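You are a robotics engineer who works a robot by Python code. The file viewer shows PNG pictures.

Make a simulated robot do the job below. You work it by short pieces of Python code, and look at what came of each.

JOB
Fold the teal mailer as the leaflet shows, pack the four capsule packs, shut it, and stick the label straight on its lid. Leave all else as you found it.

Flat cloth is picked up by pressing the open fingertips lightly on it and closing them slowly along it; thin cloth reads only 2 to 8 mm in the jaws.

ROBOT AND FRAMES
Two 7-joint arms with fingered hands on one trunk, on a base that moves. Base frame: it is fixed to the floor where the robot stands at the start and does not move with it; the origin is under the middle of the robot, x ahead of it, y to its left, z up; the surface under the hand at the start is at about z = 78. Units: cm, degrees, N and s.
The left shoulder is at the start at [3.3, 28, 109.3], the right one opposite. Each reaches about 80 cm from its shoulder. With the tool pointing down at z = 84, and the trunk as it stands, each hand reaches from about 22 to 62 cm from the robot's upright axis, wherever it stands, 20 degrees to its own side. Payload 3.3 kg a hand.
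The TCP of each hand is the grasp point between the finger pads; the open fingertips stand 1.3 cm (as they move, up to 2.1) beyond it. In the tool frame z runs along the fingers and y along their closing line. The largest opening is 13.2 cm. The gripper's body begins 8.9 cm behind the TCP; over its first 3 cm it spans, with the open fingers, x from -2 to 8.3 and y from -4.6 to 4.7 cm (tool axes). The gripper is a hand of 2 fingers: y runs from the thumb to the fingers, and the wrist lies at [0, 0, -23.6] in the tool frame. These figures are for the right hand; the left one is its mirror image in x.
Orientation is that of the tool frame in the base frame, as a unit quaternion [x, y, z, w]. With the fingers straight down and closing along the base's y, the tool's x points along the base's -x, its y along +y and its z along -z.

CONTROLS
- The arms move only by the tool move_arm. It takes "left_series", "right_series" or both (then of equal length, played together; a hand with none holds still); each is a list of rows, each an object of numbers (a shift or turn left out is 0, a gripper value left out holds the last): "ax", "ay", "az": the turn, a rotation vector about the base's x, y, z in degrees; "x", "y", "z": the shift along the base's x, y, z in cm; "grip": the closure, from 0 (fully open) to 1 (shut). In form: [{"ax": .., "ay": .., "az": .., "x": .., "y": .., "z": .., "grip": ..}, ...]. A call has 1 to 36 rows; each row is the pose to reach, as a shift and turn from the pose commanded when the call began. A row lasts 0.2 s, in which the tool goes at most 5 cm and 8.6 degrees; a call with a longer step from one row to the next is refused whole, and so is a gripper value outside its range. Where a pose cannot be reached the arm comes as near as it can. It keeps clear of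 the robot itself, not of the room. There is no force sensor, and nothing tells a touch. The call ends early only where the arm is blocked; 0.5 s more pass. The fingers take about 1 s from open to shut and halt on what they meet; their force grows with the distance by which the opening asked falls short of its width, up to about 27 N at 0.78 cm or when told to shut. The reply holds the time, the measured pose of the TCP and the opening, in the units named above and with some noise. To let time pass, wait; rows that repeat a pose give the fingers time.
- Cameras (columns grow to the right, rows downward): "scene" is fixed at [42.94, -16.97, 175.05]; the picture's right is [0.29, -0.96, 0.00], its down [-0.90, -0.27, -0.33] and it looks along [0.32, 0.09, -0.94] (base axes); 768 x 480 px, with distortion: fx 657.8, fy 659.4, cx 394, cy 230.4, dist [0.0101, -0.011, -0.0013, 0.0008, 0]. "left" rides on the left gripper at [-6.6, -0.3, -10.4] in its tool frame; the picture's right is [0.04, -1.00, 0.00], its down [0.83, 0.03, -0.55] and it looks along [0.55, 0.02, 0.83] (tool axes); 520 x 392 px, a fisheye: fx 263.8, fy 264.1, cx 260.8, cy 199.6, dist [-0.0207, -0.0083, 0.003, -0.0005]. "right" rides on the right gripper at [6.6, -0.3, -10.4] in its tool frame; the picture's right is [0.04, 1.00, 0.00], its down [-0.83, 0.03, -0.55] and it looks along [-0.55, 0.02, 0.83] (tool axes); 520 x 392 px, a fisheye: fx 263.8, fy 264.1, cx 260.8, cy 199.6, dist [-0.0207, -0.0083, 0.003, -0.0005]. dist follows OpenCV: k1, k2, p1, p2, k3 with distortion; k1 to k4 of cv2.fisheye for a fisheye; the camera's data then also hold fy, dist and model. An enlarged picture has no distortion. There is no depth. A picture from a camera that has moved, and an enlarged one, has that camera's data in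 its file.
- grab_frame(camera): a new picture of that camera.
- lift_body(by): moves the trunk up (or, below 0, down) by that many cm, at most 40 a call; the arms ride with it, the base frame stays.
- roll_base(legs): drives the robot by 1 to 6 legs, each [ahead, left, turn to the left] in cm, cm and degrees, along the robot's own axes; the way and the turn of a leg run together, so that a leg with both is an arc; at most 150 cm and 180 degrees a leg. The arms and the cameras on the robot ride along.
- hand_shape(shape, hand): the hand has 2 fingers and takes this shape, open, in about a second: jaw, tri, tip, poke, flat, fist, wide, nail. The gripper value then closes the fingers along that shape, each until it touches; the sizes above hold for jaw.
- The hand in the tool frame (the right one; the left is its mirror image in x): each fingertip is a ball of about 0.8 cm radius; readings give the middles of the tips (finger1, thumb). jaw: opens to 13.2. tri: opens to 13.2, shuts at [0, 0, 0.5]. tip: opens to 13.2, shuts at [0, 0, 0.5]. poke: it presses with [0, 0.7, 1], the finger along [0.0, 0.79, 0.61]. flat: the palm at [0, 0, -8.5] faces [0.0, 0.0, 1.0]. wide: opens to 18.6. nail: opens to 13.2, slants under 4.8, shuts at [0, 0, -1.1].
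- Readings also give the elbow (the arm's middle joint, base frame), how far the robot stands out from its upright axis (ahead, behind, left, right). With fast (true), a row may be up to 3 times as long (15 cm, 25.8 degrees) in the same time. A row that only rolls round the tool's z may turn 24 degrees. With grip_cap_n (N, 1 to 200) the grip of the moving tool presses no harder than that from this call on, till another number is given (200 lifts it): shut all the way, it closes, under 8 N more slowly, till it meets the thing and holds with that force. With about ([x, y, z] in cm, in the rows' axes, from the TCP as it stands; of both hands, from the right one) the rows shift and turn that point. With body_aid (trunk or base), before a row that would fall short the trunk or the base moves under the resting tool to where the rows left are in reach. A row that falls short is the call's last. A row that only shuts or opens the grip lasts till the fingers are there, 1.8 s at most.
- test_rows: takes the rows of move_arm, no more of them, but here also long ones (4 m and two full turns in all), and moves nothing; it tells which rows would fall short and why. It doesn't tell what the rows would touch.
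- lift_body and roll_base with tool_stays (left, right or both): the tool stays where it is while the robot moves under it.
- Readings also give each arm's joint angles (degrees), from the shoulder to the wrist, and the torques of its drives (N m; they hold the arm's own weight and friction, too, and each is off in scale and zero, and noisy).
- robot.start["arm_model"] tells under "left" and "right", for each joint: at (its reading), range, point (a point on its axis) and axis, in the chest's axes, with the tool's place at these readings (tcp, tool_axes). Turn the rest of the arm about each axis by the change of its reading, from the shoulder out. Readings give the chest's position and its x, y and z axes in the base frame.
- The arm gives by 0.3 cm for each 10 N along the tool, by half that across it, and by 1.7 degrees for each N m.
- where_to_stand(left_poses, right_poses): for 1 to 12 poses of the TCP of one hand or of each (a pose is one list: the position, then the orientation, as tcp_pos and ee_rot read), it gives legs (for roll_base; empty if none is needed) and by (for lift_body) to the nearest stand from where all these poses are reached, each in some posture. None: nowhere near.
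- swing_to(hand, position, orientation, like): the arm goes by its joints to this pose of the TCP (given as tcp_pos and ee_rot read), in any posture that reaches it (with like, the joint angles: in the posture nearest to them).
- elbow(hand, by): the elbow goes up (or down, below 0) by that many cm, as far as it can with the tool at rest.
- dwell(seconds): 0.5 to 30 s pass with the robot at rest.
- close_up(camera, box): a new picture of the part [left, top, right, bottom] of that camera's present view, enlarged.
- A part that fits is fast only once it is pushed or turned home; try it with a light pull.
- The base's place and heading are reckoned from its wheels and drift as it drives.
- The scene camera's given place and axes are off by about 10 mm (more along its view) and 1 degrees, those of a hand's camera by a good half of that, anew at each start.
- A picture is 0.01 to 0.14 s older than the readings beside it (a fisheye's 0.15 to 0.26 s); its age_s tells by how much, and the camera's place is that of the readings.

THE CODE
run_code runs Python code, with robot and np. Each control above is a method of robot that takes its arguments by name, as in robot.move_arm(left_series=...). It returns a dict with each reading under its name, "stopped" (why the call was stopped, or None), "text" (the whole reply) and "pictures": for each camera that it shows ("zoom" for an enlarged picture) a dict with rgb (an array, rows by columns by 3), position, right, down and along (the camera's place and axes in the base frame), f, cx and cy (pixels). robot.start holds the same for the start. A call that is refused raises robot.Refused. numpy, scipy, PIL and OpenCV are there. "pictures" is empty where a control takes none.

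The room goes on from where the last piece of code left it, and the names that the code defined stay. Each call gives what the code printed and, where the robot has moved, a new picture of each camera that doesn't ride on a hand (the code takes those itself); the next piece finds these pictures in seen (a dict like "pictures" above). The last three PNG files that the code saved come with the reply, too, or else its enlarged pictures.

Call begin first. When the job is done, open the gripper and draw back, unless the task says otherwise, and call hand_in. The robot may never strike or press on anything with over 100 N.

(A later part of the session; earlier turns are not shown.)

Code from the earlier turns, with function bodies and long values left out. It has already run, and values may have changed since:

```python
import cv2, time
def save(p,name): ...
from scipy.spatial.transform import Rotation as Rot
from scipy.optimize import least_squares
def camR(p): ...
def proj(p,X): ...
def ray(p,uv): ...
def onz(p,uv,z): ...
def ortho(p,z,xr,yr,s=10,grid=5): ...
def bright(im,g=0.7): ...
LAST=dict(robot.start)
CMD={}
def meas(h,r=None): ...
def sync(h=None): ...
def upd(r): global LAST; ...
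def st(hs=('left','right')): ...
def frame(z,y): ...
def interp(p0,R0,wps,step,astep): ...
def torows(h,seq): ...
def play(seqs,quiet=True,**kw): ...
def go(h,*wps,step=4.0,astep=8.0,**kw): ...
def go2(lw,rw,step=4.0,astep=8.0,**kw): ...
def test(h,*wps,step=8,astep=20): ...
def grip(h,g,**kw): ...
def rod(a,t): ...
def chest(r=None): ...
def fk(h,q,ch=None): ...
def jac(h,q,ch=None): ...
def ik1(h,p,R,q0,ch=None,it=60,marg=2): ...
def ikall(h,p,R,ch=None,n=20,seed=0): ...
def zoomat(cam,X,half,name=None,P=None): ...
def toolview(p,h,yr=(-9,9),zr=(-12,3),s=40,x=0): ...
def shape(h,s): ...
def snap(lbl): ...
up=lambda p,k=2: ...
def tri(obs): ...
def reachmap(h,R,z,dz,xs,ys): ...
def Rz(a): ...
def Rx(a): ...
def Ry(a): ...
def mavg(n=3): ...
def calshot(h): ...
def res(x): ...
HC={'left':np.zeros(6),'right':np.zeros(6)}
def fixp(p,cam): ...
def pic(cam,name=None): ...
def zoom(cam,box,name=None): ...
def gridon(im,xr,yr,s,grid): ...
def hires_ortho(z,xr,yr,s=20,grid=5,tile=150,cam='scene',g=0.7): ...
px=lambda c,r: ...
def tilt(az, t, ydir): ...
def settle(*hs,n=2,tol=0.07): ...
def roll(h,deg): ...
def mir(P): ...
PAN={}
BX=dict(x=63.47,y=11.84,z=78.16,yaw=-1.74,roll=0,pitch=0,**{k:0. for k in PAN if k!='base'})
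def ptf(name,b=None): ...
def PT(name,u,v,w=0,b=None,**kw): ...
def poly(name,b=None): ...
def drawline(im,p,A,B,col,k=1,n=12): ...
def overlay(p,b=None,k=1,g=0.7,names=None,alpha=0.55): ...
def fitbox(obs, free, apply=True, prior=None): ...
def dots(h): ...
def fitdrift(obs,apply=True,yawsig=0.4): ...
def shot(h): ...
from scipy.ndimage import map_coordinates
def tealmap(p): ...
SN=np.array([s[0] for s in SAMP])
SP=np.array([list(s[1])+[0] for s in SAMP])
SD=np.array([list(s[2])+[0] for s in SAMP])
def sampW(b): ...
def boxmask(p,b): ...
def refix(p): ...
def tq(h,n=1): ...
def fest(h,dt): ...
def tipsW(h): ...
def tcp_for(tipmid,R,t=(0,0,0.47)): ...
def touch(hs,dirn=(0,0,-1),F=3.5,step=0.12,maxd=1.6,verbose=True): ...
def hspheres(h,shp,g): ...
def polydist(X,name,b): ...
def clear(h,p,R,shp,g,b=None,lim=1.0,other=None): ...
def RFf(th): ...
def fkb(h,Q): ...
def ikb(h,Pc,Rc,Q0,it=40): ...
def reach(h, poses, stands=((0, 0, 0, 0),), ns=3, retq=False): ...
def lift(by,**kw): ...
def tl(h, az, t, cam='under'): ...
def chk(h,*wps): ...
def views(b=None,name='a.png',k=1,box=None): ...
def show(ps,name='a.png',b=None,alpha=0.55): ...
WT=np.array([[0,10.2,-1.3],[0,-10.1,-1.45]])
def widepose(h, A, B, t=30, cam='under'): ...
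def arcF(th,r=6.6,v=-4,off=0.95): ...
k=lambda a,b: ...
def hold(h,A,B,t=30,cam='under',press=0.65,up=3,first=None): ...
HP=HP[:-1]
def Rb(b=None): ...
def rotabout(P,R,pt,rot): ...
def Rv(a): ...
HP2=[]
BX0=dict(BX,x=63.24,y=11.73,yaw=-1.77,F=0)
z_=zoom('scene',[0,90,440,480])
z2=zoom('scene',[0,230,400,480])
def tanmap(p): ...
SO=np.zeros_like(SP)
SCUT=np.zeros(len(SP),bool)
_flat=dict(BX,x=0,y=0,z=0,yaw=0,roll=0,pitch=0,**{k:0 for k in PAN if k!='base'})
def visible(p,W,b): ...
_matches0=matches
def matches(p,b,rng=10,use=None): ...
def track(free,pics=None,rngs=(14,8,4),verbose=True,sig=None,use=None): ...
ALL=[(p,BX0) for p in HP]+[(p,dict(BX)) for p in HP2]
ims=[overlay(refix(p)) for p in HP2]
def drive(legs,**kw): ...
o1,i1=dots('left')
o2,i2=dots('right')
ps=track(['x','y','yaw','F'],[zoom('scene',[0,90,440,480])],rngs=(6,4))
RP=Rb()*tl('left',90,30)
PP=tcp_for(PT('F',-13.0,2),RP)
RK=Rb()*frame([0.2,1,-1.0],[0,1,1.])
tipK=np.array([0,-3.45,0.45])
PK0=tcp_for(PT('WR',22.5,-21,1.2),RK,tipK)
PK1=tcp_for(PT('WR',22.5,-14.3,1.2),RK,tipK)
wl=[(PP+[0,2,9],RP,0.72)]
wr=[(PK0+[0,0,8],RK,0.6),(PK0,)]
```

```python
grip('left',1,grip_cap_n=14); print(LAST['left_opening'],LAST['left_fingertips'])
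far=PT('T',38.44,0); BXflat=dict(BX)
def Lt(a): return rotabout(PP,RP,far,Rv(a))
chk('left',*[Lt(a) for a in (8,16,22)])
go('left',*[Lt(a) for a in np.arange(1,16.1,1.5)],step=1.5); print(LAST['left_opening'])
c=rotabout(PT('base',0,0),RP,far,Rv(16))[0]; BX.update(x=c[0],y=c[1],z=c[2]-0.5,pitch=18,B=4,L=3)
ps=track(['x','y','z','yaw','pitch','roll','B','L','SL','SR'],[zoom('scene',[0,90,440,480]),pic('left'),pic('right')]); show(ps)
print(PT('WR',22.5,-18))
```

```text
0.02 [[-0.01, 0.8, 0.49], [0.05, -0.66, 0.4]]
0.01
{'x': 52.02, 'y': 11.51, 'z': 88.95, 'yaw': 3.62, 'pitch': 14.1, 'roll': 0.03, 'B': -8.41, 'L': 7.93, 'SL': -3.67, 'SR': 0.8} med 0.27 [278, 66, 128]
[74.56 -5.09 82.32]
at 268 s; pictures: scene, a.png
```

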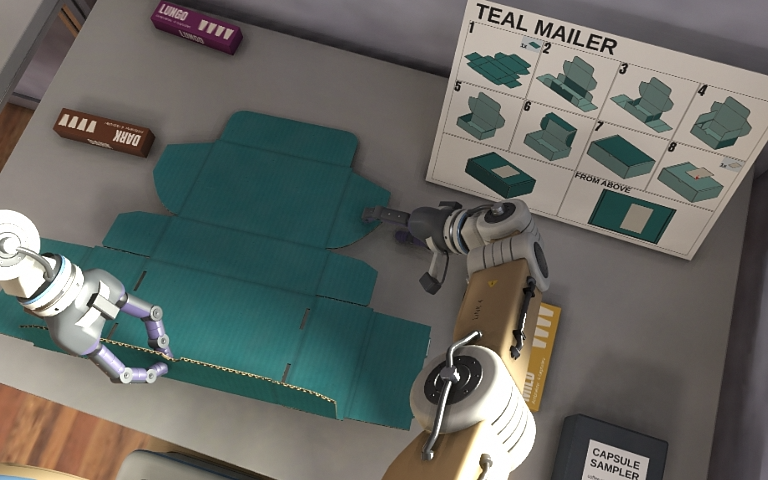

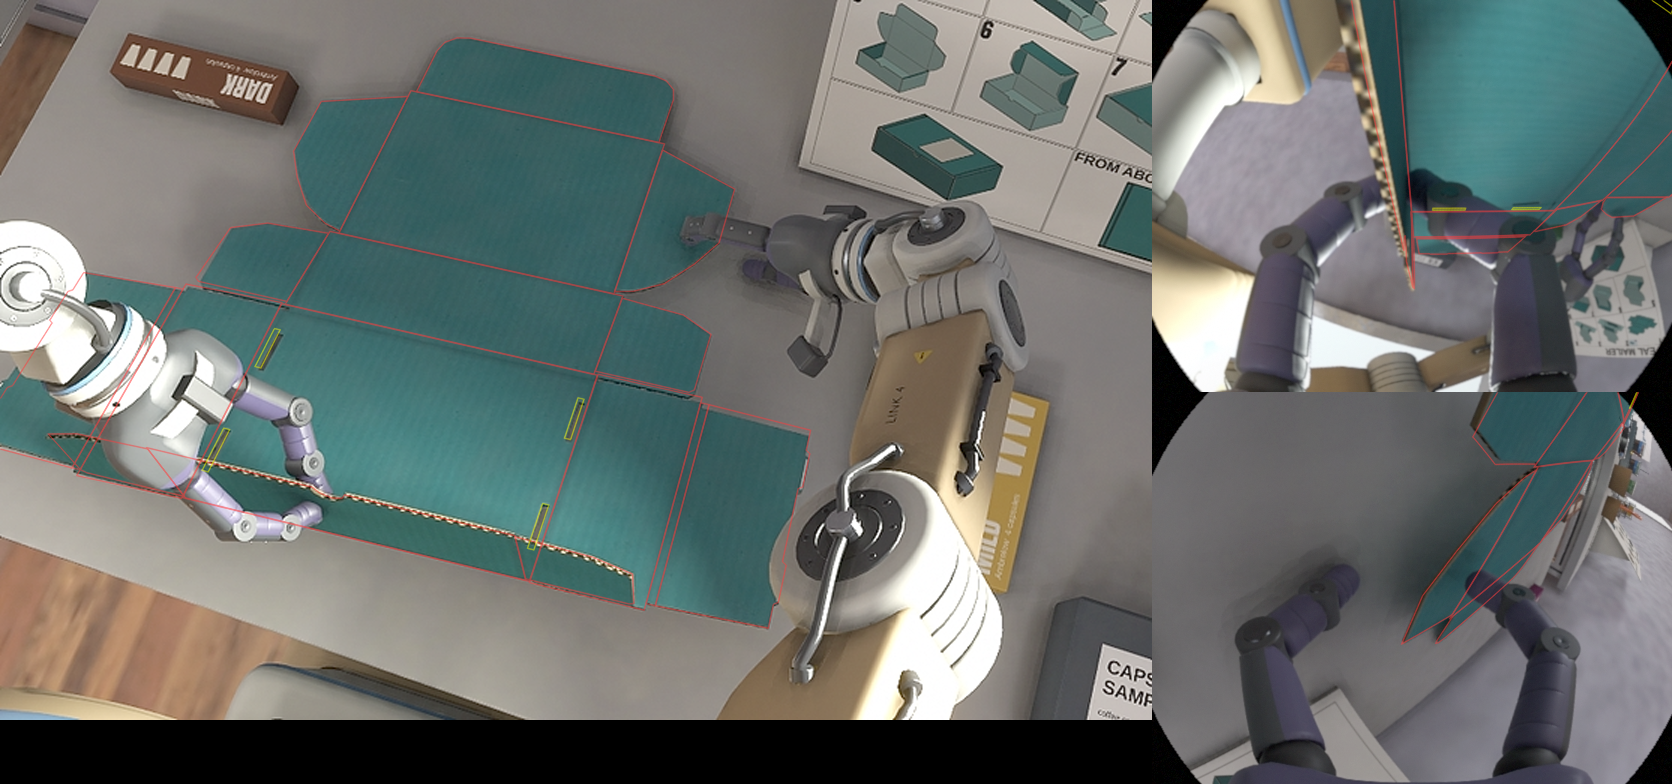

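```python
go('left',Lt(14),step=1.5)
go('right',(PK1+[0,0,0.2],),step=2)
go('left',*[Lt(a) for a in np.arange(13,-0.1,-1.0)],step=1.5)
BX.update(BXflat); BX.update(B=6)
ps=track(['x','y','yaw','B','L'],[zoom('scene',[0,90,440,480]),pic('left'),pic('right')]); show(ps); print(tipsW('right'))
```

```text
{'x': 50.65, 'y': 12.07, 'yaw': 3.88, 'B': 11.59, 'L': -2.25} med 1.07 [228, 19, 81]
[[73.48  3.45 84.48]
 [73.71 -1.48 79.62]]
at 274 s; pictures: scene, a.png
```

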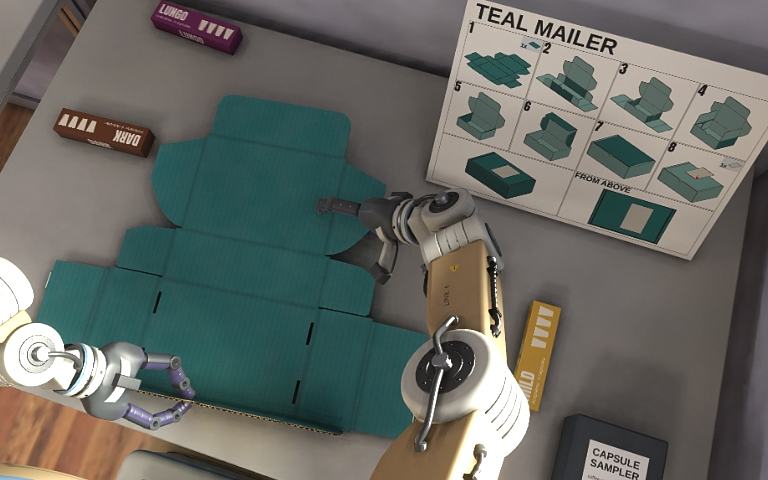

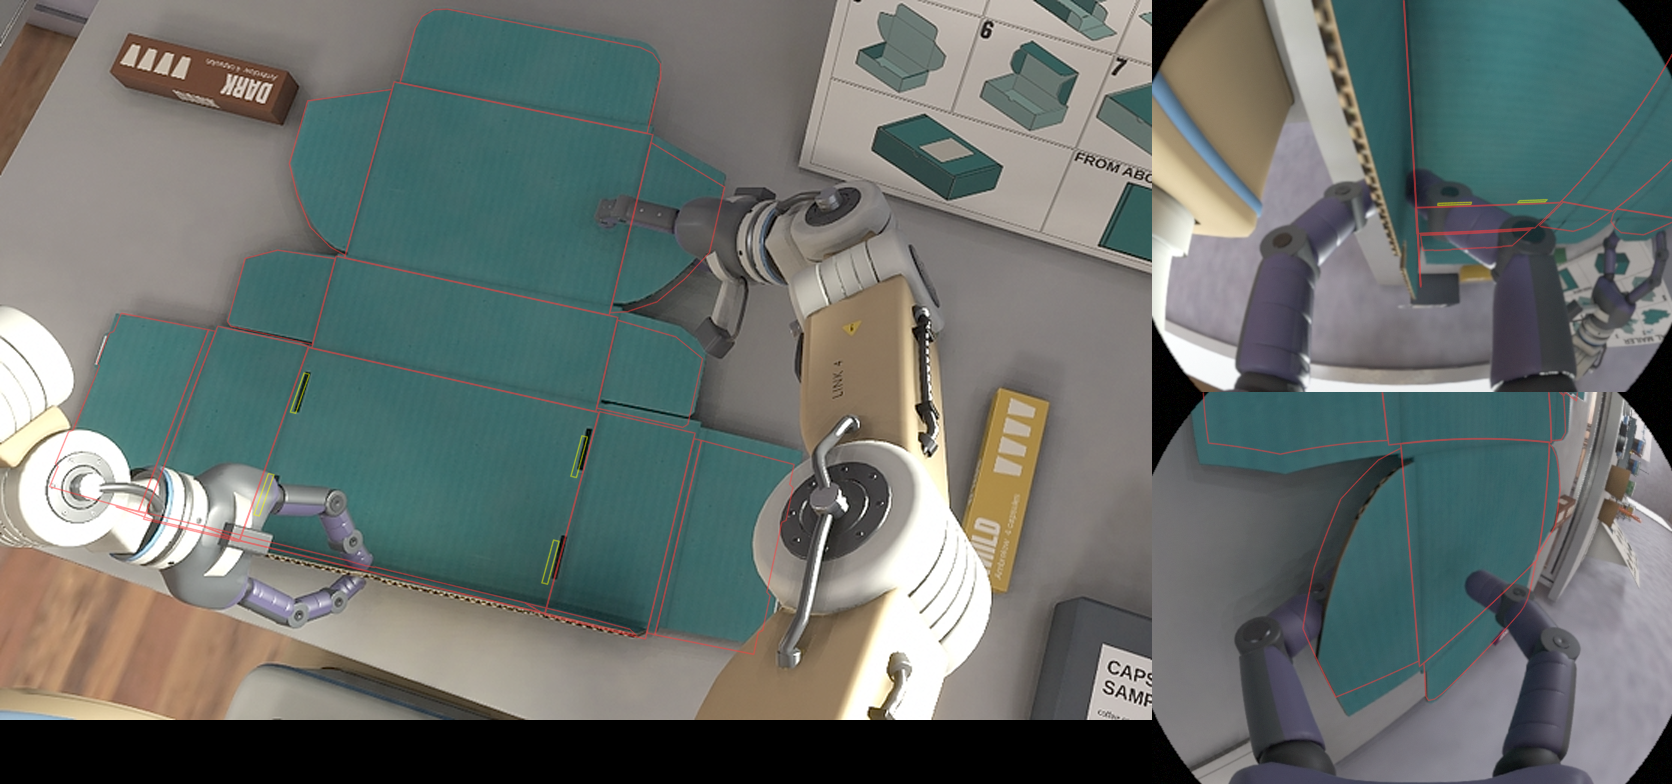

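```python
grip('left',0.7); go('left',(PP+[0,1,6],),(PP+[3,6,12],),step=3); shape('left','wide')
ps=track(['x','y','z','yaw','pitch','roll','B','L','WR'],[zoom('scene',[0,90,440,480]),pic('right')]); show(ps)
bb=dict(BX,z=78.14,pitch=0,roll=0)
for A,B in [((5.3,-1),(5.3,19.3)),((3.5,0),(6.3,20.1)),((1,1),(6.3,20.6))]:
    P,R=widepose('left',PT('base',*A,0.85,b=bb),PT('base',*B,0.85,b=bb),25); print(R.apply([0,0,1]),reach('left',[(P,R)]),clear('left',P,R,'wide',0,dict(bb,B=100,L=15),lim=1.5),test('left',(P+[0,0,8],R),(P,)).split('\n')[0])
```

```text
{'x': 50.97, 'y': 11.6, 'z': 79.58, 'yaw': 5.04, 'pitch': -4.95, 'roll': -4.44, 'B': -9.03, 'L': 7.75, 'WR': 4.64} med 0.43 [336, 109]
[ 0.42  0.03 -0.91] [[19.23]] [(-0.1, 'SL', 'ttip'), (-0.1, 'base', 'ftip'), (0.14, 'table', 'ftip'), (0.3, 'PL', 'ttip'), (0.46, 'L', 'cam'), (0.66, 'T', 'wrist'), (0.82, 'IL', 'ttip'), (1.08, 'F', 'cam'), (1.11, 'WL', 'wrist')] every row is in reach
[ 0.42 -0.03 -0.91] [[23.75]] [(-0.1, 'SL', 'ttip'), (-0.1, 'base', 'ftip'), (-0.09, 'PL', 'ttip'), (0.14, 'table', 'ftip'), (0.18, 'IL', 'ttip'), (0.65, 'EBL', 'ttip'), (0.79, 'F', 'cam'), (0.79, 'L', 'cam'), (0.84, 'EFL', 'cam'), (0.93, 'WL', 'wrist'), (0.98, 'T', 'wrist')] every row is in reach
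[ 0.41 -0.08 -0.91] [[26.38]] [(-0.2, 'EFL', 'cam'), (-0.1, 'PL', 'ttip'), (-0.1, 'base', 'ftip'), (-0.06, 'IL', 'ttip'), (-0.02, 'SL', 'ttip'), (0.14, 'table', 'ftip'), (0.3, 'F', 'cam'), (0.89, 'EBL', 'ttip')] every row is in reach
at 278 s; pictures: scene, a.png
```

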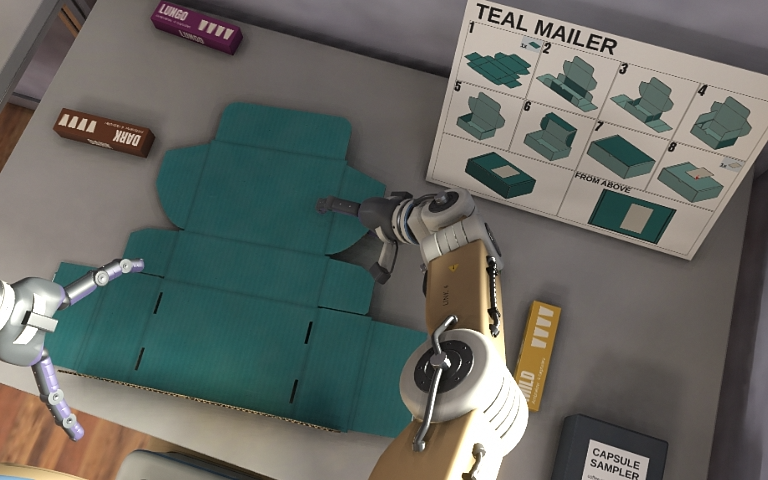

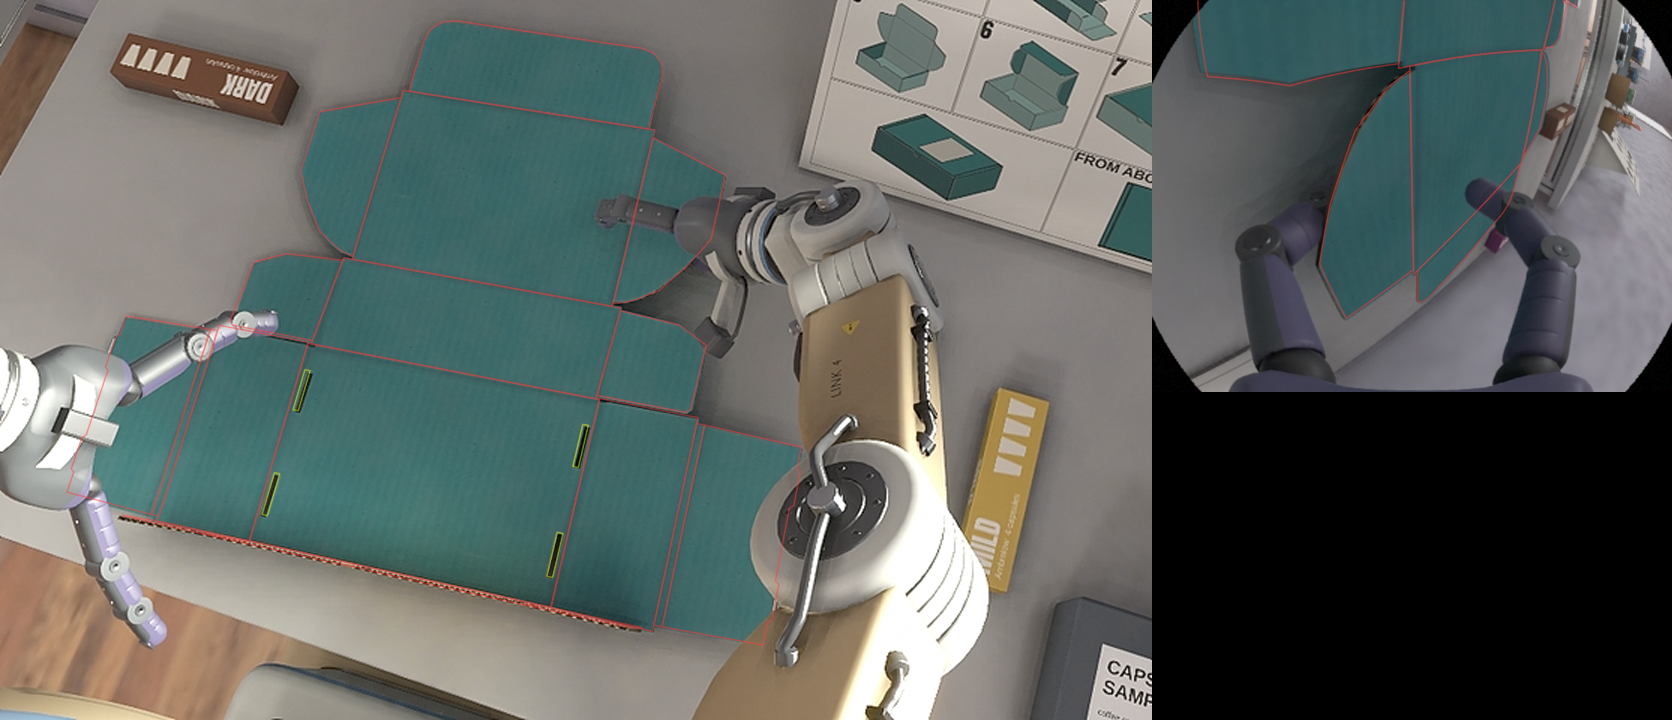

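```python
BX.update(z=78.14,pitch=0,roll=0,B=8,L=0,WR=5,SL=0,SR=0,x=50.6,y=11.4)
P,R=widepose('left',PT('base',5.0,-1,0.85),PT('base',5.4,19.3,0.85),24)
go('left',(P+[0,0,11],R),step=3); go('left',(P+[0,0,3],),step=3)
hold('left',PT('base',5.0,-1,0.85),PT('base',5.4,19.3,0.85),t=24,up=1.5)
ps=track(['x','y','yaw','B','L','WR'],[zoom('scene',[0,90,440,480]),pic('left'),pic('right')]); show(ps); print(tipsW('right'))
```

```text
hold left lag [ 0.08 -0.2   0.47] [78.88 78.98]
{'x': 51.03, 'y': 11.53, 'yaw': 5.16, 'B': 9.19, 'L': 0.96, 'WR': 13.33} med 0.66 [281, 13, 104]
[[73.25  3.38 84.53]
 [73.47 -1.53 79.65]]
at 284 s; pictures: scene, a.png
```

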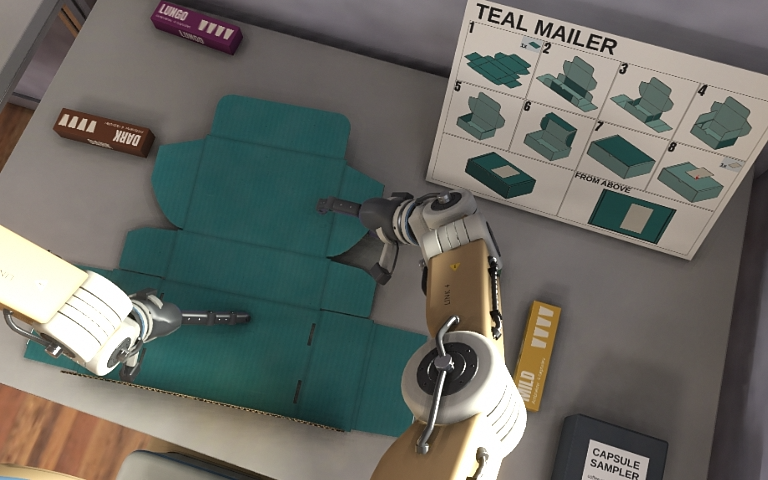

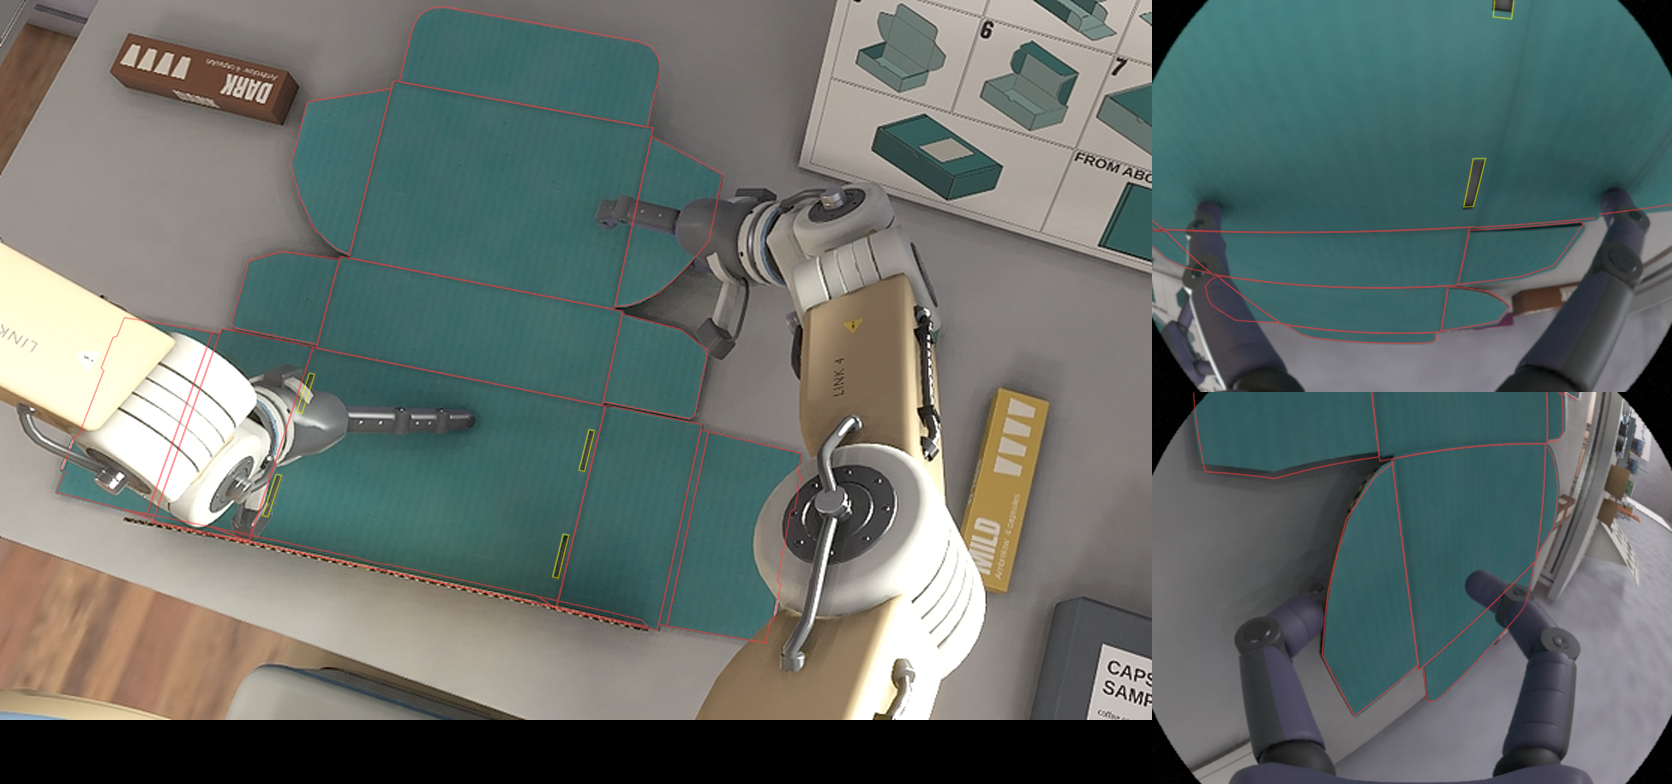

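```python
def arcB(th,u=22.0):
    lam=np.interp(th,[8,22,60],[42,26,20]); yw=np.interp(th,[8,40,100],[0.14,0.1,-0.15]); v=np.interp(th,[8,22],[-14.5,-13.2])
    z=np.array([yw,np.cos(np.radians(lam)),-np.sin(np.radians(lam))]); b=dict(BX,B=th,L=0,WR=0)
    R=Rot.from_matrix(ptf('L',b)[0])*frame(z,[0,0.3,1]); return tcp_for(PT('L',u,v,-0.95,b=b),R,tipK),R
print(CMD['right'][0],arcB(10)[0],np.degrees((arcB(10)[1]*CMD['right'][1].inv()).magnitude()))
for t in [10,15,22,40,60,80,100]: print(t,arcB(t)[0],clear('right',*arcB(t),'jaw',0.6,dict(BX,B=t,L=0,WR=0),other=(*meas('left'),'wide',0)),clear('left',*meas('left'),'wide',0,dict(BX,B=t-6,L=14))[3:])
print(test('right',*[arcB(t) for t in (11,22,40,60,80,100)]))
print(reach('right',[arcB(t) for t in (11,22,40,60,80,100)],retq=True))
```

```text
[73.64  0.68 82.27] [73.64  1.04 82.57] 9.480166848010159
10 [73.64  1.04 82.57] [(-1.02, 'WR', 't2'), (0.78, 'table', 'ttip')] [(0.52, 'PL', 'ttip'), (0.7, 'F', 'cam')]
15 [73.09  1.16 83.89] [(-0.9, 'WR', 't2')] [(0.52, 'PL', 'ttip'), (0.7, 'F', 'cam')]
22 [72.15  1.29 85.59] [(-0.39, 'WR', 't2')] [(0.52, 'PL', 'ttip'), (0.7, 'F', 'cam')]
40 [69.23  0.86 89.01] [(-0.22, 'WR', 't2')] [(0.52, 'PL', 'ttip'), (0.7, 'F', 'cam')]
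60 [64.95  0.29 91.53] [(-0.11, 'WR', 't2')] [(0.52, 'PL', 'ttip'), (0.7, 'F', 'cam')]
80 [60.1  -0.15 92.42] [(-0.11, 'WR', 't2')] [(0.52, 'PL', 'ttip'), (0.7, 'F', 'cam')]
100 [55.23 -0.59 91.59] [(-0.11, 'WR', 't2')] [(0.52, 'PL', 'ttip'), (0.7, 'F', 'cam')]
every row is in reach
right fingertips at the last pose, as now bent (base frame): [[52.0, 0.8, 91.1], [58.5, -1.0, 92.3]]
(array([[31.33, 34.63, 50.94, 50.43, 55.4 , 47.09]]), array([[[  65.81,   16.16, -101.58,   33.33,  -21.87,   44.25,   32.77],
        [  59.83,   21.21,  -95.63,   36.63,  -10.65,   53.01,   24.81],
        [  57.19,   34.11,  -96.06,   60.25,    3.17,   44.19,   15.33],
        [  39.9 ,   38.41,  -57.97,   71.1 ,  -33.57,   39.5 ,  -30.38],
        [  39.08,   49.7 ,  -73.94,   88.6 ,   -8.53,   36.41,  -36.62],
        [  39.72,   55.22,  -90.38,   96.91,   11.24,   33.67,  -53.12]]]))
at 284 s; pictures: scene
```

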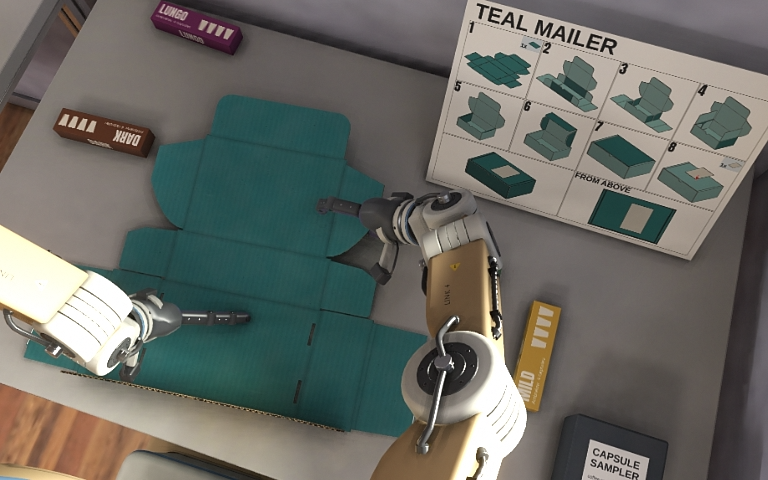

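```python
go('right',*[arcB(t) for t in list(range(11,24,2))+list(range(26,51,4))],step=2,astep=6)
BX.update(B=45,L=8,WR=10)
ps=track(['x','y','yaw','B','L','WR'],[pic('scene'),pic('left'),pic('right')]); show(ps); st()
```

```text
{'x': 51.1, 'y': 11.57, 'yaw': 5.37, 'B': 47.24, 'L': 6.22, 'WR': 10.32} med 0.58 [289, 15, 115]
left p [55.61 20.85 77.62] err [ 0.08 -0.2   0.5 ] rerr [ 0.43 -0.12  0.37] z [ 0.41  0.03 -0.91] y [ 0.07 -1.   -0.  ] open 18.51 q [80.6, -5.0, -128.0, 96.9, -61.6, -37.6, 108.2]
right p [66.85  0.5  90.73] err [-0.35 -0.09  0.28] rerr [ 0.18 -0.16 -0.32] z [ 0.24  0.95 -0.19] y [-0.74  0.3   0.6 ] open 5.2 q [64.2, 36.8, -118.7, 67.8, 30.9, 39.1, 22.5]
at 288 s; pictures: scene, a.png
```

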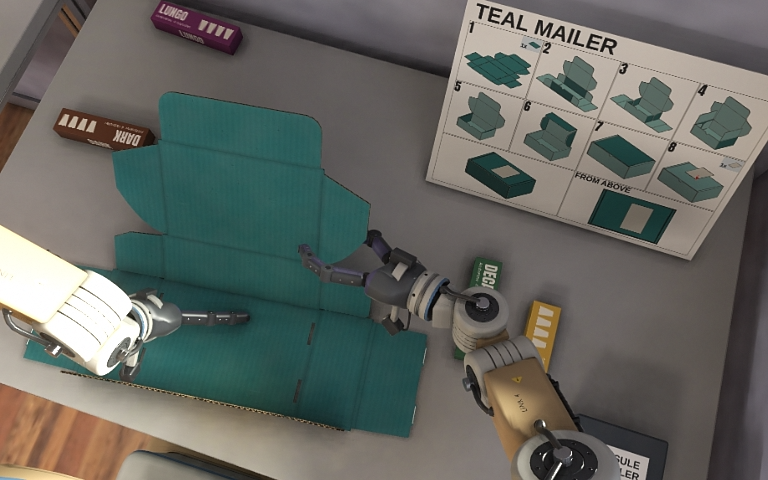

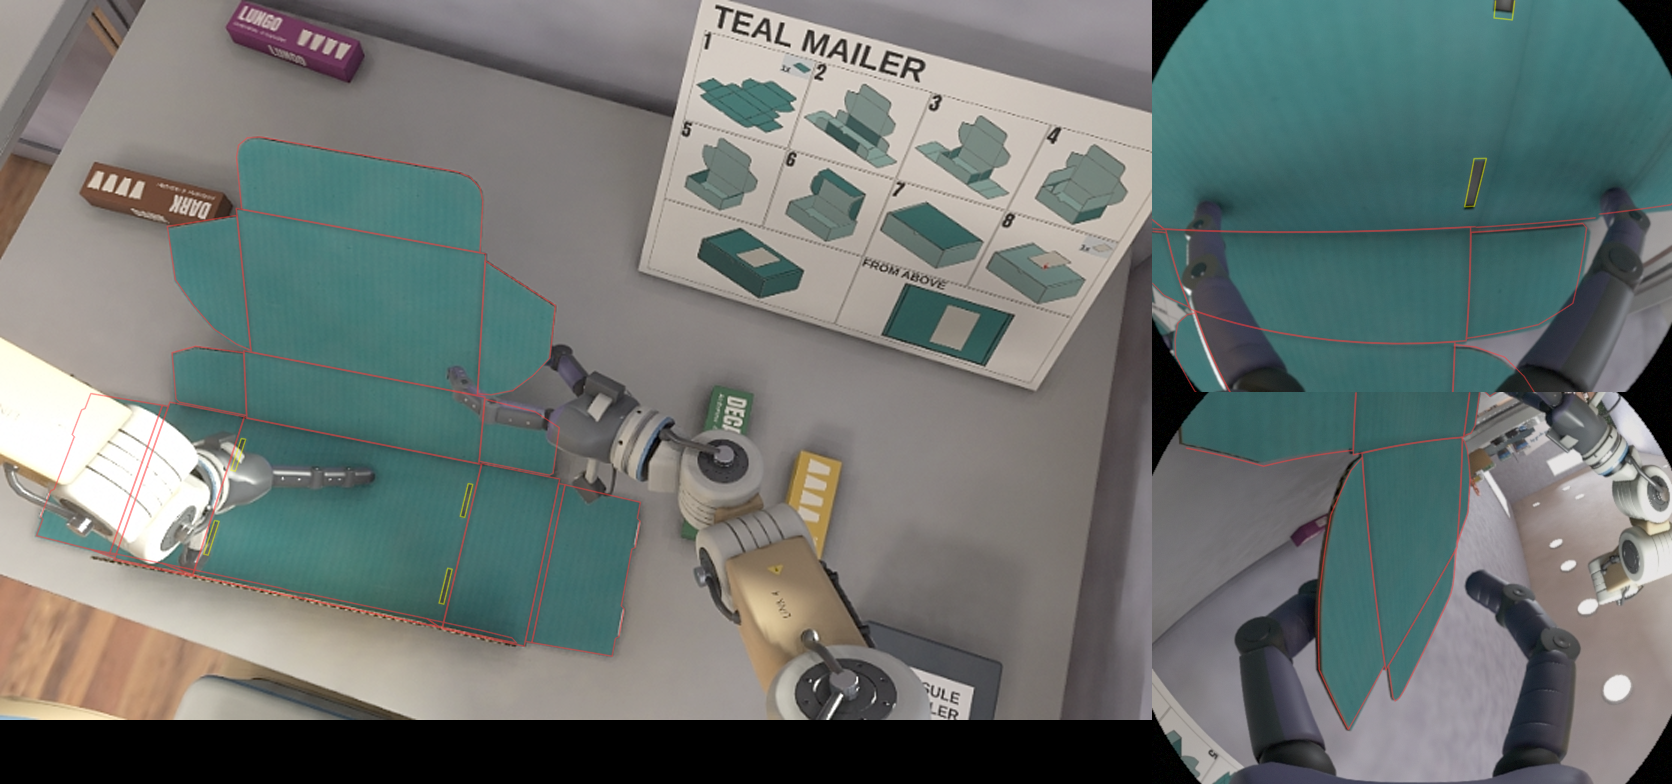

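```python
go('right',*[arcB(t) for t in range(55,101,5)],step=2,astep=6)
pa=[pic('scene'),pic('left'),pic('right')]
go('right',*[arcB(t) for t in range(93,49,-7)],step=2,astep=8)
ps=[pic('scene'),pic('left'),pic('right')]
BX.update(B=95,L=10,WR=12); track(['x','y','yaw','B','L','WR'],pa); show(pa)
BX.update(B=58,L=0,WR=0); track(['B','L','WR'],ps); show(ps,'b.png')
```

```text
{'x': 51.2, 'y': 11.68, 'yaw': 5.18, 'B': 97.45, 'L': 5.96, 'WR': 6.72} med 0.54 [389, 5, 179]
{'B': 54.96, 'L': -2.3, 'WR': -0.75} med 0.54 [285, 10, 115]
at 293 s; pictures: scene, a.png, b.png
```

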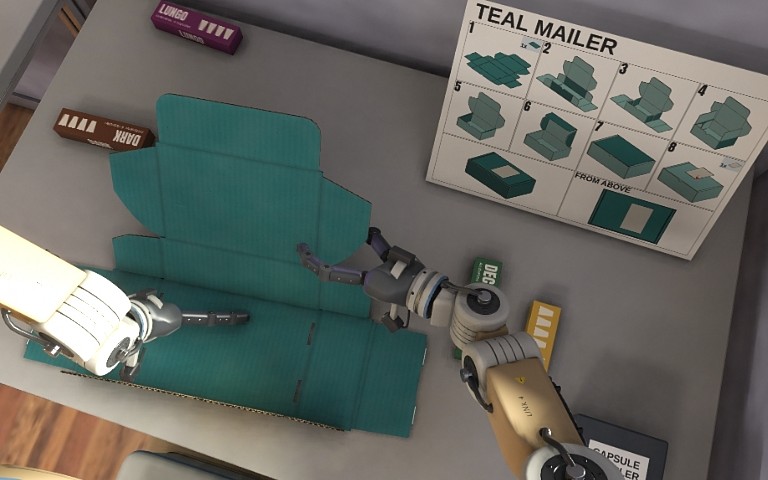

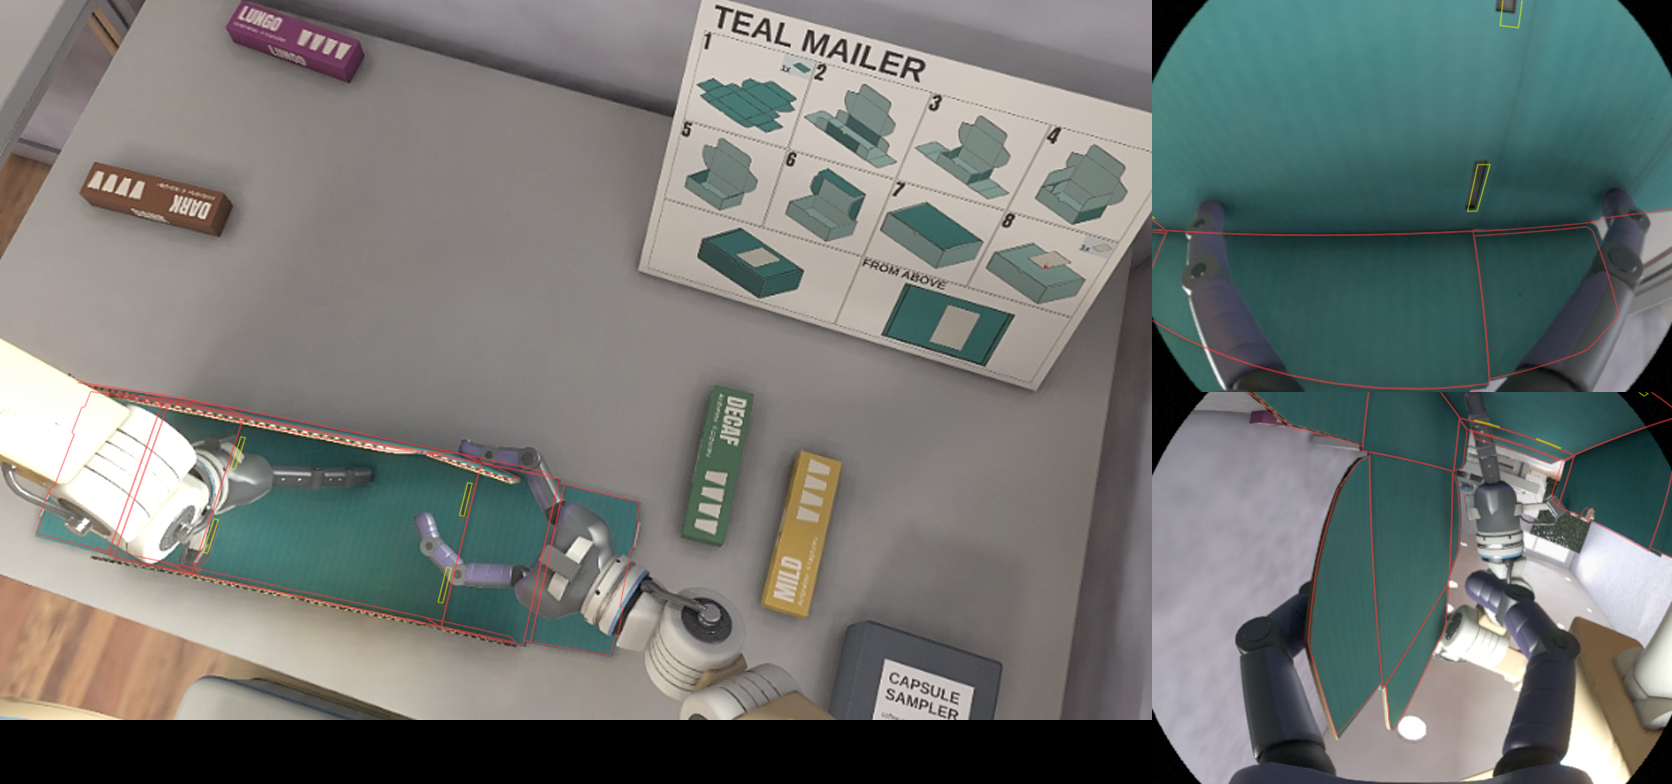

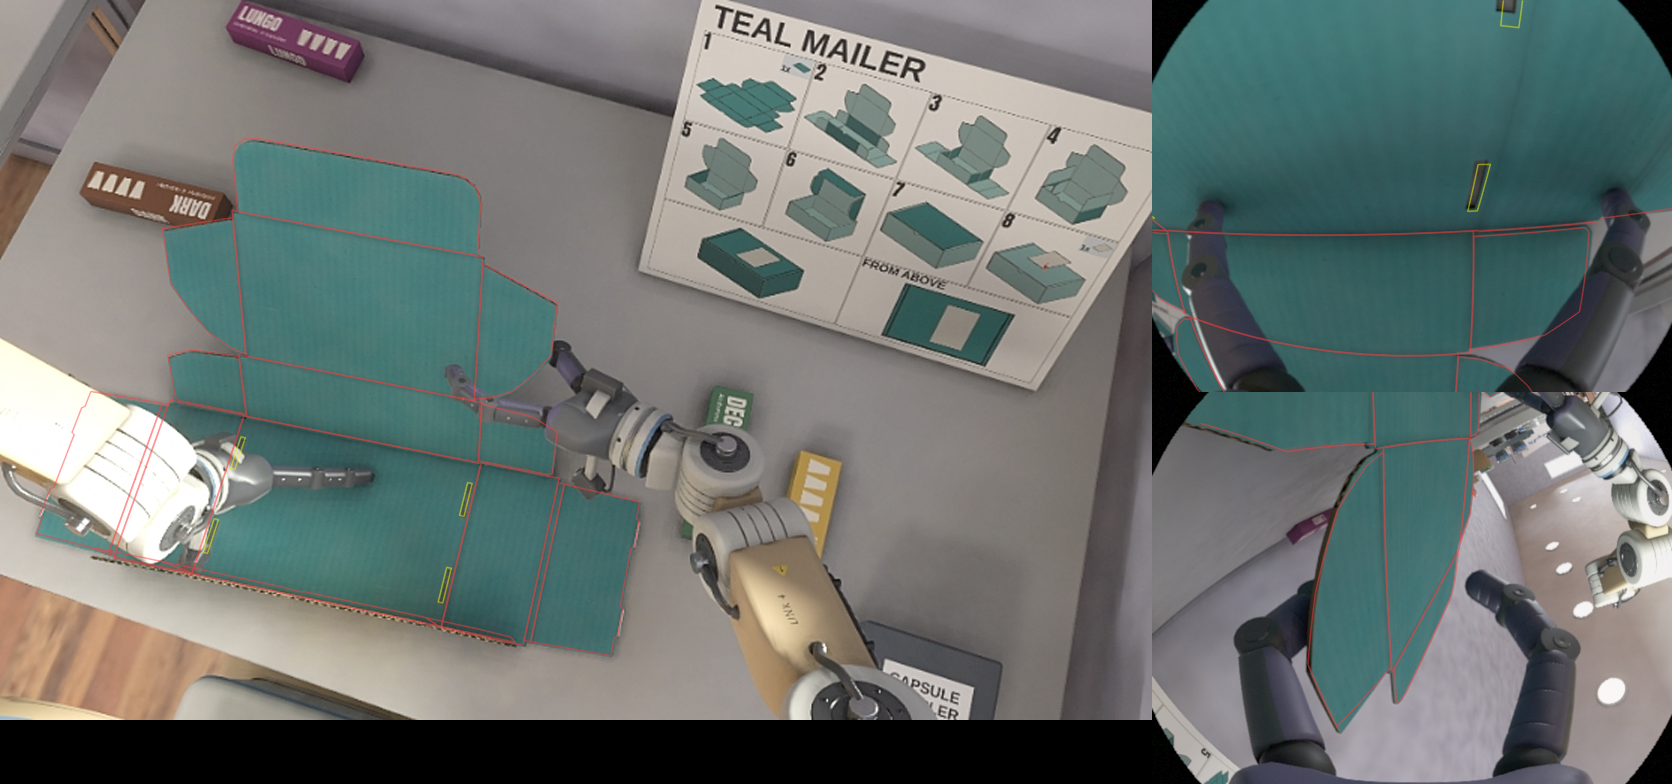

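```python
JT=np.array([[0,7.42,0.48],[0,-7.48,0.49]])
def twopad(h,A,B,t=25,cam='under',tips=JT):
    global WT
    w=WT; WT=tips; P,R=widepose(h,A,B,t,cam); WT=w
    R=R*Rx(0.4); return (np.array(A)+B)/2-R.apply(tips.mean(0)),R
PH,RH=twopad('left',PT('base',-6.5,20.3,0.85),PT('base',6.5,27.3,0.85),22)
tipK2=np.array([0,-2.25,0.45])
def arcB2(th,u=21.5):
    lam=np.interp(th,[60,100,140],[12,10,6]); yw=np.interp(th,[40,100,140],[0.05,-0.2,-0.65]); v=-12.8
    z=np.array([yw,np.cos(np.radians(lam)),-np.sin(np.radians(lam))]); b=dict(BX,B=th,L=0,WR=0)
    R=Rot.from_matrix(ptf('L',b)[0])*frame(z,[0,0.0,1]); return tcp_for(PT('L',u,v,-0.95,b=b),R,tipK2),R
for t in [52,80,100,120,135,145,152]: print(t,arcB2(t)[0],clear('right',*arcB2(t),'jaw',0.78,dict(BX,B=t-3,L=7,WR=5),lim=2),clear('left',PH,RH,'jaw',0,dict(BX,B=t-3,L=7),lim=1.5))
print(test('right',*[arcB2(t) for t in (52,80,100,120,135,150)]))
M,Q=reach('right',[arcB2(t) for t in (52,80,100,120,135,150)],retq=True); print(M); print(fk('right',Q[0,-1])[2][3:])
print(test('left',(CMD['left'][0]+[0,0,10],),(PH+[0,0,12],RH),(PH,)))
print([ (t,polydist(np.array([PT('F',-15.68,v) for v in (-11,11)]),'L',dict(BX,B=t,L=7)).min()) for t in (140,145,150)])
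```

```text
52 [67.52  0.33 89.65] [(0.14, 'WR', 'ttip'), (0.83, 'L', 'ttip')] [(-0.09, 'IL', 'ttip'), (-0.09, 'PL', 'ftip'), (-0.08, 'SL', 'ftip'), (0.15, 'table', 'ftip'), (0.6, 'EFL', 'ftip')]
80 [61.3  -0.27 91.72] [(0.14, 'WR', 'ttip'), (0.83, 'L', 'ttip')] [(-0.09, 'IL', 'ttip'), (-0.09, 'PL', 'ftip'), (-0.08, 'SL', 'ftip'), (0.15, 'table', 'ftip'), (0.6, 'EFL', 'ftip')]
100 [56.61 -0.74 91.26] [(0.14, 'WR', 'ttip'), (0.83, 'L', 'ttip')] [(-0.09, 'IL', 'ttip'), (-0.09, 'PL', 'ftip'), (-0.08, 'SL', 'ftip'), (0.15, 'table', 'ftip'), (0.6, 'EFL', 'ftip')]
120 [52.35 -1.22 89.26] [(0.14, 'WR', 'ttip'), (0.83, 'L', 'ttip')] [(-0.09, 'IL', 'ttip'), (-0.09, 'PL', 'ftip'), (-0.08, 'SL', 'ftip'), (0.15, 'table', 'ftip'), (0.6, 'EFL', 'ftip')]
135 [49.73 -1.51 86.86] [(-1.19, 'EFR', 'f1'), (0.14, 'WR', 'ttip'), (0.83, 'L', 'ttip'), (1.69, 'F', 'f2')] [(-0.09, 'IL', 'ttip'), (-0.09, 'PL', 'ftip'), (-0.08, 'SL', 'ftip'), (0.15, 'table', 'ftip'), (0.6, 'EFL', 'ftip')]
145 [48.36 -1.64 84.9 ] [(-0.85, 'EFR', 'f2'), (0.14, 'WR', 'ttip'), (0.83, 'L', 'ttip'), (1.02, 'F', 'f2')] [(-0.09, 'IL', 'ttip'), (-0.09, 'PL', 'ftip'), (-0.08, 'SL', 'ftip'), (0.15, 'table', 'ftip'), (0.6, 'EFL', 'ftip')]
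152 [47.63 -1.71 83.39] [(-1.06, 'EFR', 'f2'), (0.14, 'WR', 'ttip'), (0.81, 'F', 'f2'), (0.83, 'L', 'ttip'), (0.83, 'SR', 'f1'), (0.84, 'table', 'f1'), (1.54, 'base', 'f2')] [(-0.09, 'IL', 'ttip'), (-0.09, 'PL', 'ftip'), (-0.08, 'SL', 'ftip'), (0.15, 'table', 'ftip'), (0.6, 'EFL', 'ftip')]
every row is in reach
right fingertips at the last pose, as now bent (base frame): [[46.3, -1.1, 80.8], [49.4, -1.4, 87.0]]
[[37.85 56.52 55.64 39.87 33.79 43.4 ]]
[[ 28.72 -39.05 107.26]
 [ 33.39 -27.07  91.94]
 [ 37.46 -22.42  88.48]
 [ 39.87 -17.59  87.4 ]]
every row is in reach
left fingertips at the last pose, as now bent (base frame): [[40.1, 30.2, 80.6], [57.1, 41.5, 80.8]]
[(140, np.float64(2.997574058563515)), (145, np.float64(1.4785082005505557)), (150, np.float64(0.044584778146885926))]
at 293 s; pictures: scene
```

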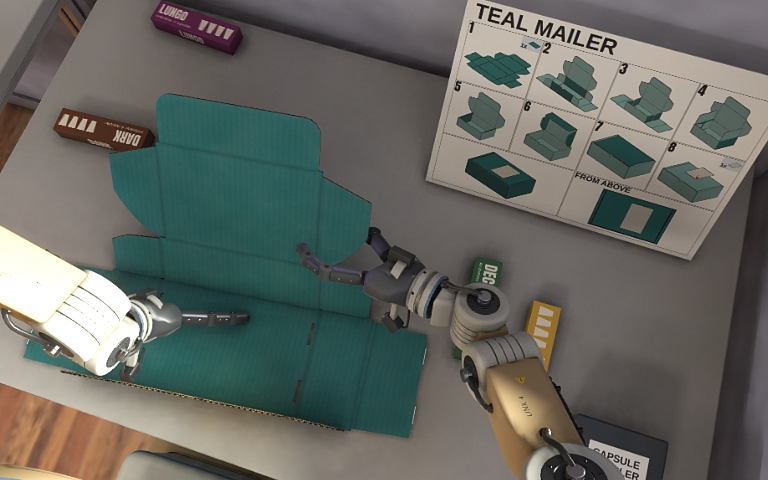

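```python
def hookB(th,u,lam,yw,ro,g,v=-12.3):
    tip=np.array([0,-np.interp(g,[0.7,0.85,1],[2.8,1.8,0.7]),0.45])
    z=np.array([yw,np.cos(np.radians(lam)),-np.sin(np.radians(lam))]); b=dict(BX,B=th,L=0,WR=0)
    R=Rot.from_matrix(ptf('L',b)[0])*frame(z,[0,0.0,1])*Rz(ro); return tcp_for(PT('L',u,v,-0.95,b=b),R,tip),R
best=[]
for u in (18.5,19.5,20.5):
  for lam in (-10,0,8):
    for yw in (-0.25,-0.4,-0.55):
      for ro in (-25,0,25):
        P,R=hookB(148,u,lam,yw,ro,0.82); c=[x for x in clear('right',P,R,'jaw',0.82,dict(BX,B=146,L=5,WR=3),lim=5)]
        own=min([x[0] for x in c if x[1] in('WR','L','B','EBR')]+[9]); oth=[x for x in c if x[1] not in('WR','L','B','EBR')]
        wz=(P+R.apply([0,0,-23.6]))[2]-78-5
        if own>-0.15: best.append((min(oth[0][0],wz/2),u,lam,yw,ro,oth[0],round(wz,1)))
best.sort(key=lambda a:-a[0])
for b in best[:12]: print(b)
```

```text
(1.75, 20.5, -10, -0.4, -25, (1.75, 'SR', 'f1'), np.float64(8.7))
(1.57, 19.5, -10, -0.55, -25, (1.57, 'SR', 'f1'), np.float64(9.5))
(1.35, 20.5, -10, -0.25, -25, (1.35, 'SR', 'f1'), np.float64(7.2))
(1.33, 18.5, -10, -0.4, 0, (1.33, 'EFR', 'f1'), np.float64(7.9))
(1.22, 19.5, -10, -0.4, -25, (1.22, 'SR', 'f1'), np.float64(8.2))
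(1.2, 18.5, -10, -0.25, 0, (1.2, 'SR', 'f1'), np.float64(6.4))
(1.17, 19.5, -10, -0.25, 0, (1.17, 'EFR', 'f1'), np.float64(7.0))
(1.04, 18.5, -10, -0.55, -25, (1.04, 'SR', 'f1'), np.float64(8.9))
(0.99, 20.5, -10, -0.55, -25, (0.99, 'EFR', 'f1'), np.float64(10.0))
(0.86, 20.5, 0, -0.4, -25, (0.86, 'SR', 'f1'), np.float64(5.4))
(0.85, 19.5, 0, -0.25, 0, (0.85, 'SR', 'f1'), np.float64(3.5))
(0.82, 19.5, -10, -0.25, -25, (0.82, 'SR', 'f1'), np.float64(6.7))
at 293 s; pictures: none, as the robot has not moved
```

```python
def arcB3(th):
    I=lambda xs,ys: np.interp(th,xs,ys)
    return hookB(th,I([55,110],[21.5,20]),I([55,90,125],[16,6,-10]),I([55,100,135],[0.03,-0.2,-0.4]),I([90,135],[0,-20]),0.82,I([55,80],[-12.9,-12.3]))
for t in [50,70,90,110,125,138,148]: print(t,clear('right',*arcB3(t),'jaw',0.82,dict(BX,B=t-2,L=5,WR=3),lim=2))
print(test('right',*[arcB3(t) for t in (50,70,90,110,125,138,148)]).split('\n')[0])
go('left',(CMD['left'][0]+[0,0,5],),(CMD['left'][0]+[-2,3,11],),step=3); shape('left','jaw')
PH,RH=twopad('left',PT('base',-6.4,20.4,0.85),PT('base',6.5,27.2,0.85),22)
go('left',(PH+[0,1,11],RH),(PH+[0,0.8,4],),step=3)
track(['x','y','yaw','B','L'],[pic('scene'),pic('left'),pic('right')],rngs=(8,4))
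PH,RH=twopad('left',PT('base',-6.4,20.4,0.85),PT('base',6.5,27.2,0.85),22)
go('left',(PH+[0,0,1.2],RH),step=3); settle('left',n=1); touch(['left'],F=4); go('left',(CMD['left'][0]+[0,0,-0.5],)); print(tipsW('left'))
views();
```

```text
50 [(0.11, 'WR', 'ttip'), (0.93, 'L', 'ttip')]
70 [(0.07, 'WR', 'ttip'), (0.62, 'L', 'ttip')]
90 [(0.03, 'WR', 'ttip'), (0.41, 'L', 'ttip')]
110 [(0.0, 'WR', 'ttip'), (0.4, 'L', 'ttip')]
125 [(0.0, 'WR', 'ttip'), (0.4, 'L', 'ttip')]
138 [(0.0, 'WR', 'ttip'), (0.4, 'L', 'ttip')]
148 [(0.0, 'WR', 'ttip'), (0.4, 'L', 'ttip'), (1.57, 'SR', 'f1'), (1.81, 'table', 'f1'), (1.82, 'EFR', 'f1')]
every row is in reach
{'x': 51.14, 'y': 11.59, 'yaw': 5.18, 'B': 56.55, 'L': -4.09} med 0.55 [341, 102, 112]
left touch f 8.0 lag 0.14 tips [[42.86, 31.01, 78.9], [55.46, 39.21, 78.99]]
[[42.9  31.16 78.94]
 [55.47 39.35 78.98]]
at 308 s; pictures: scene, a.png
```

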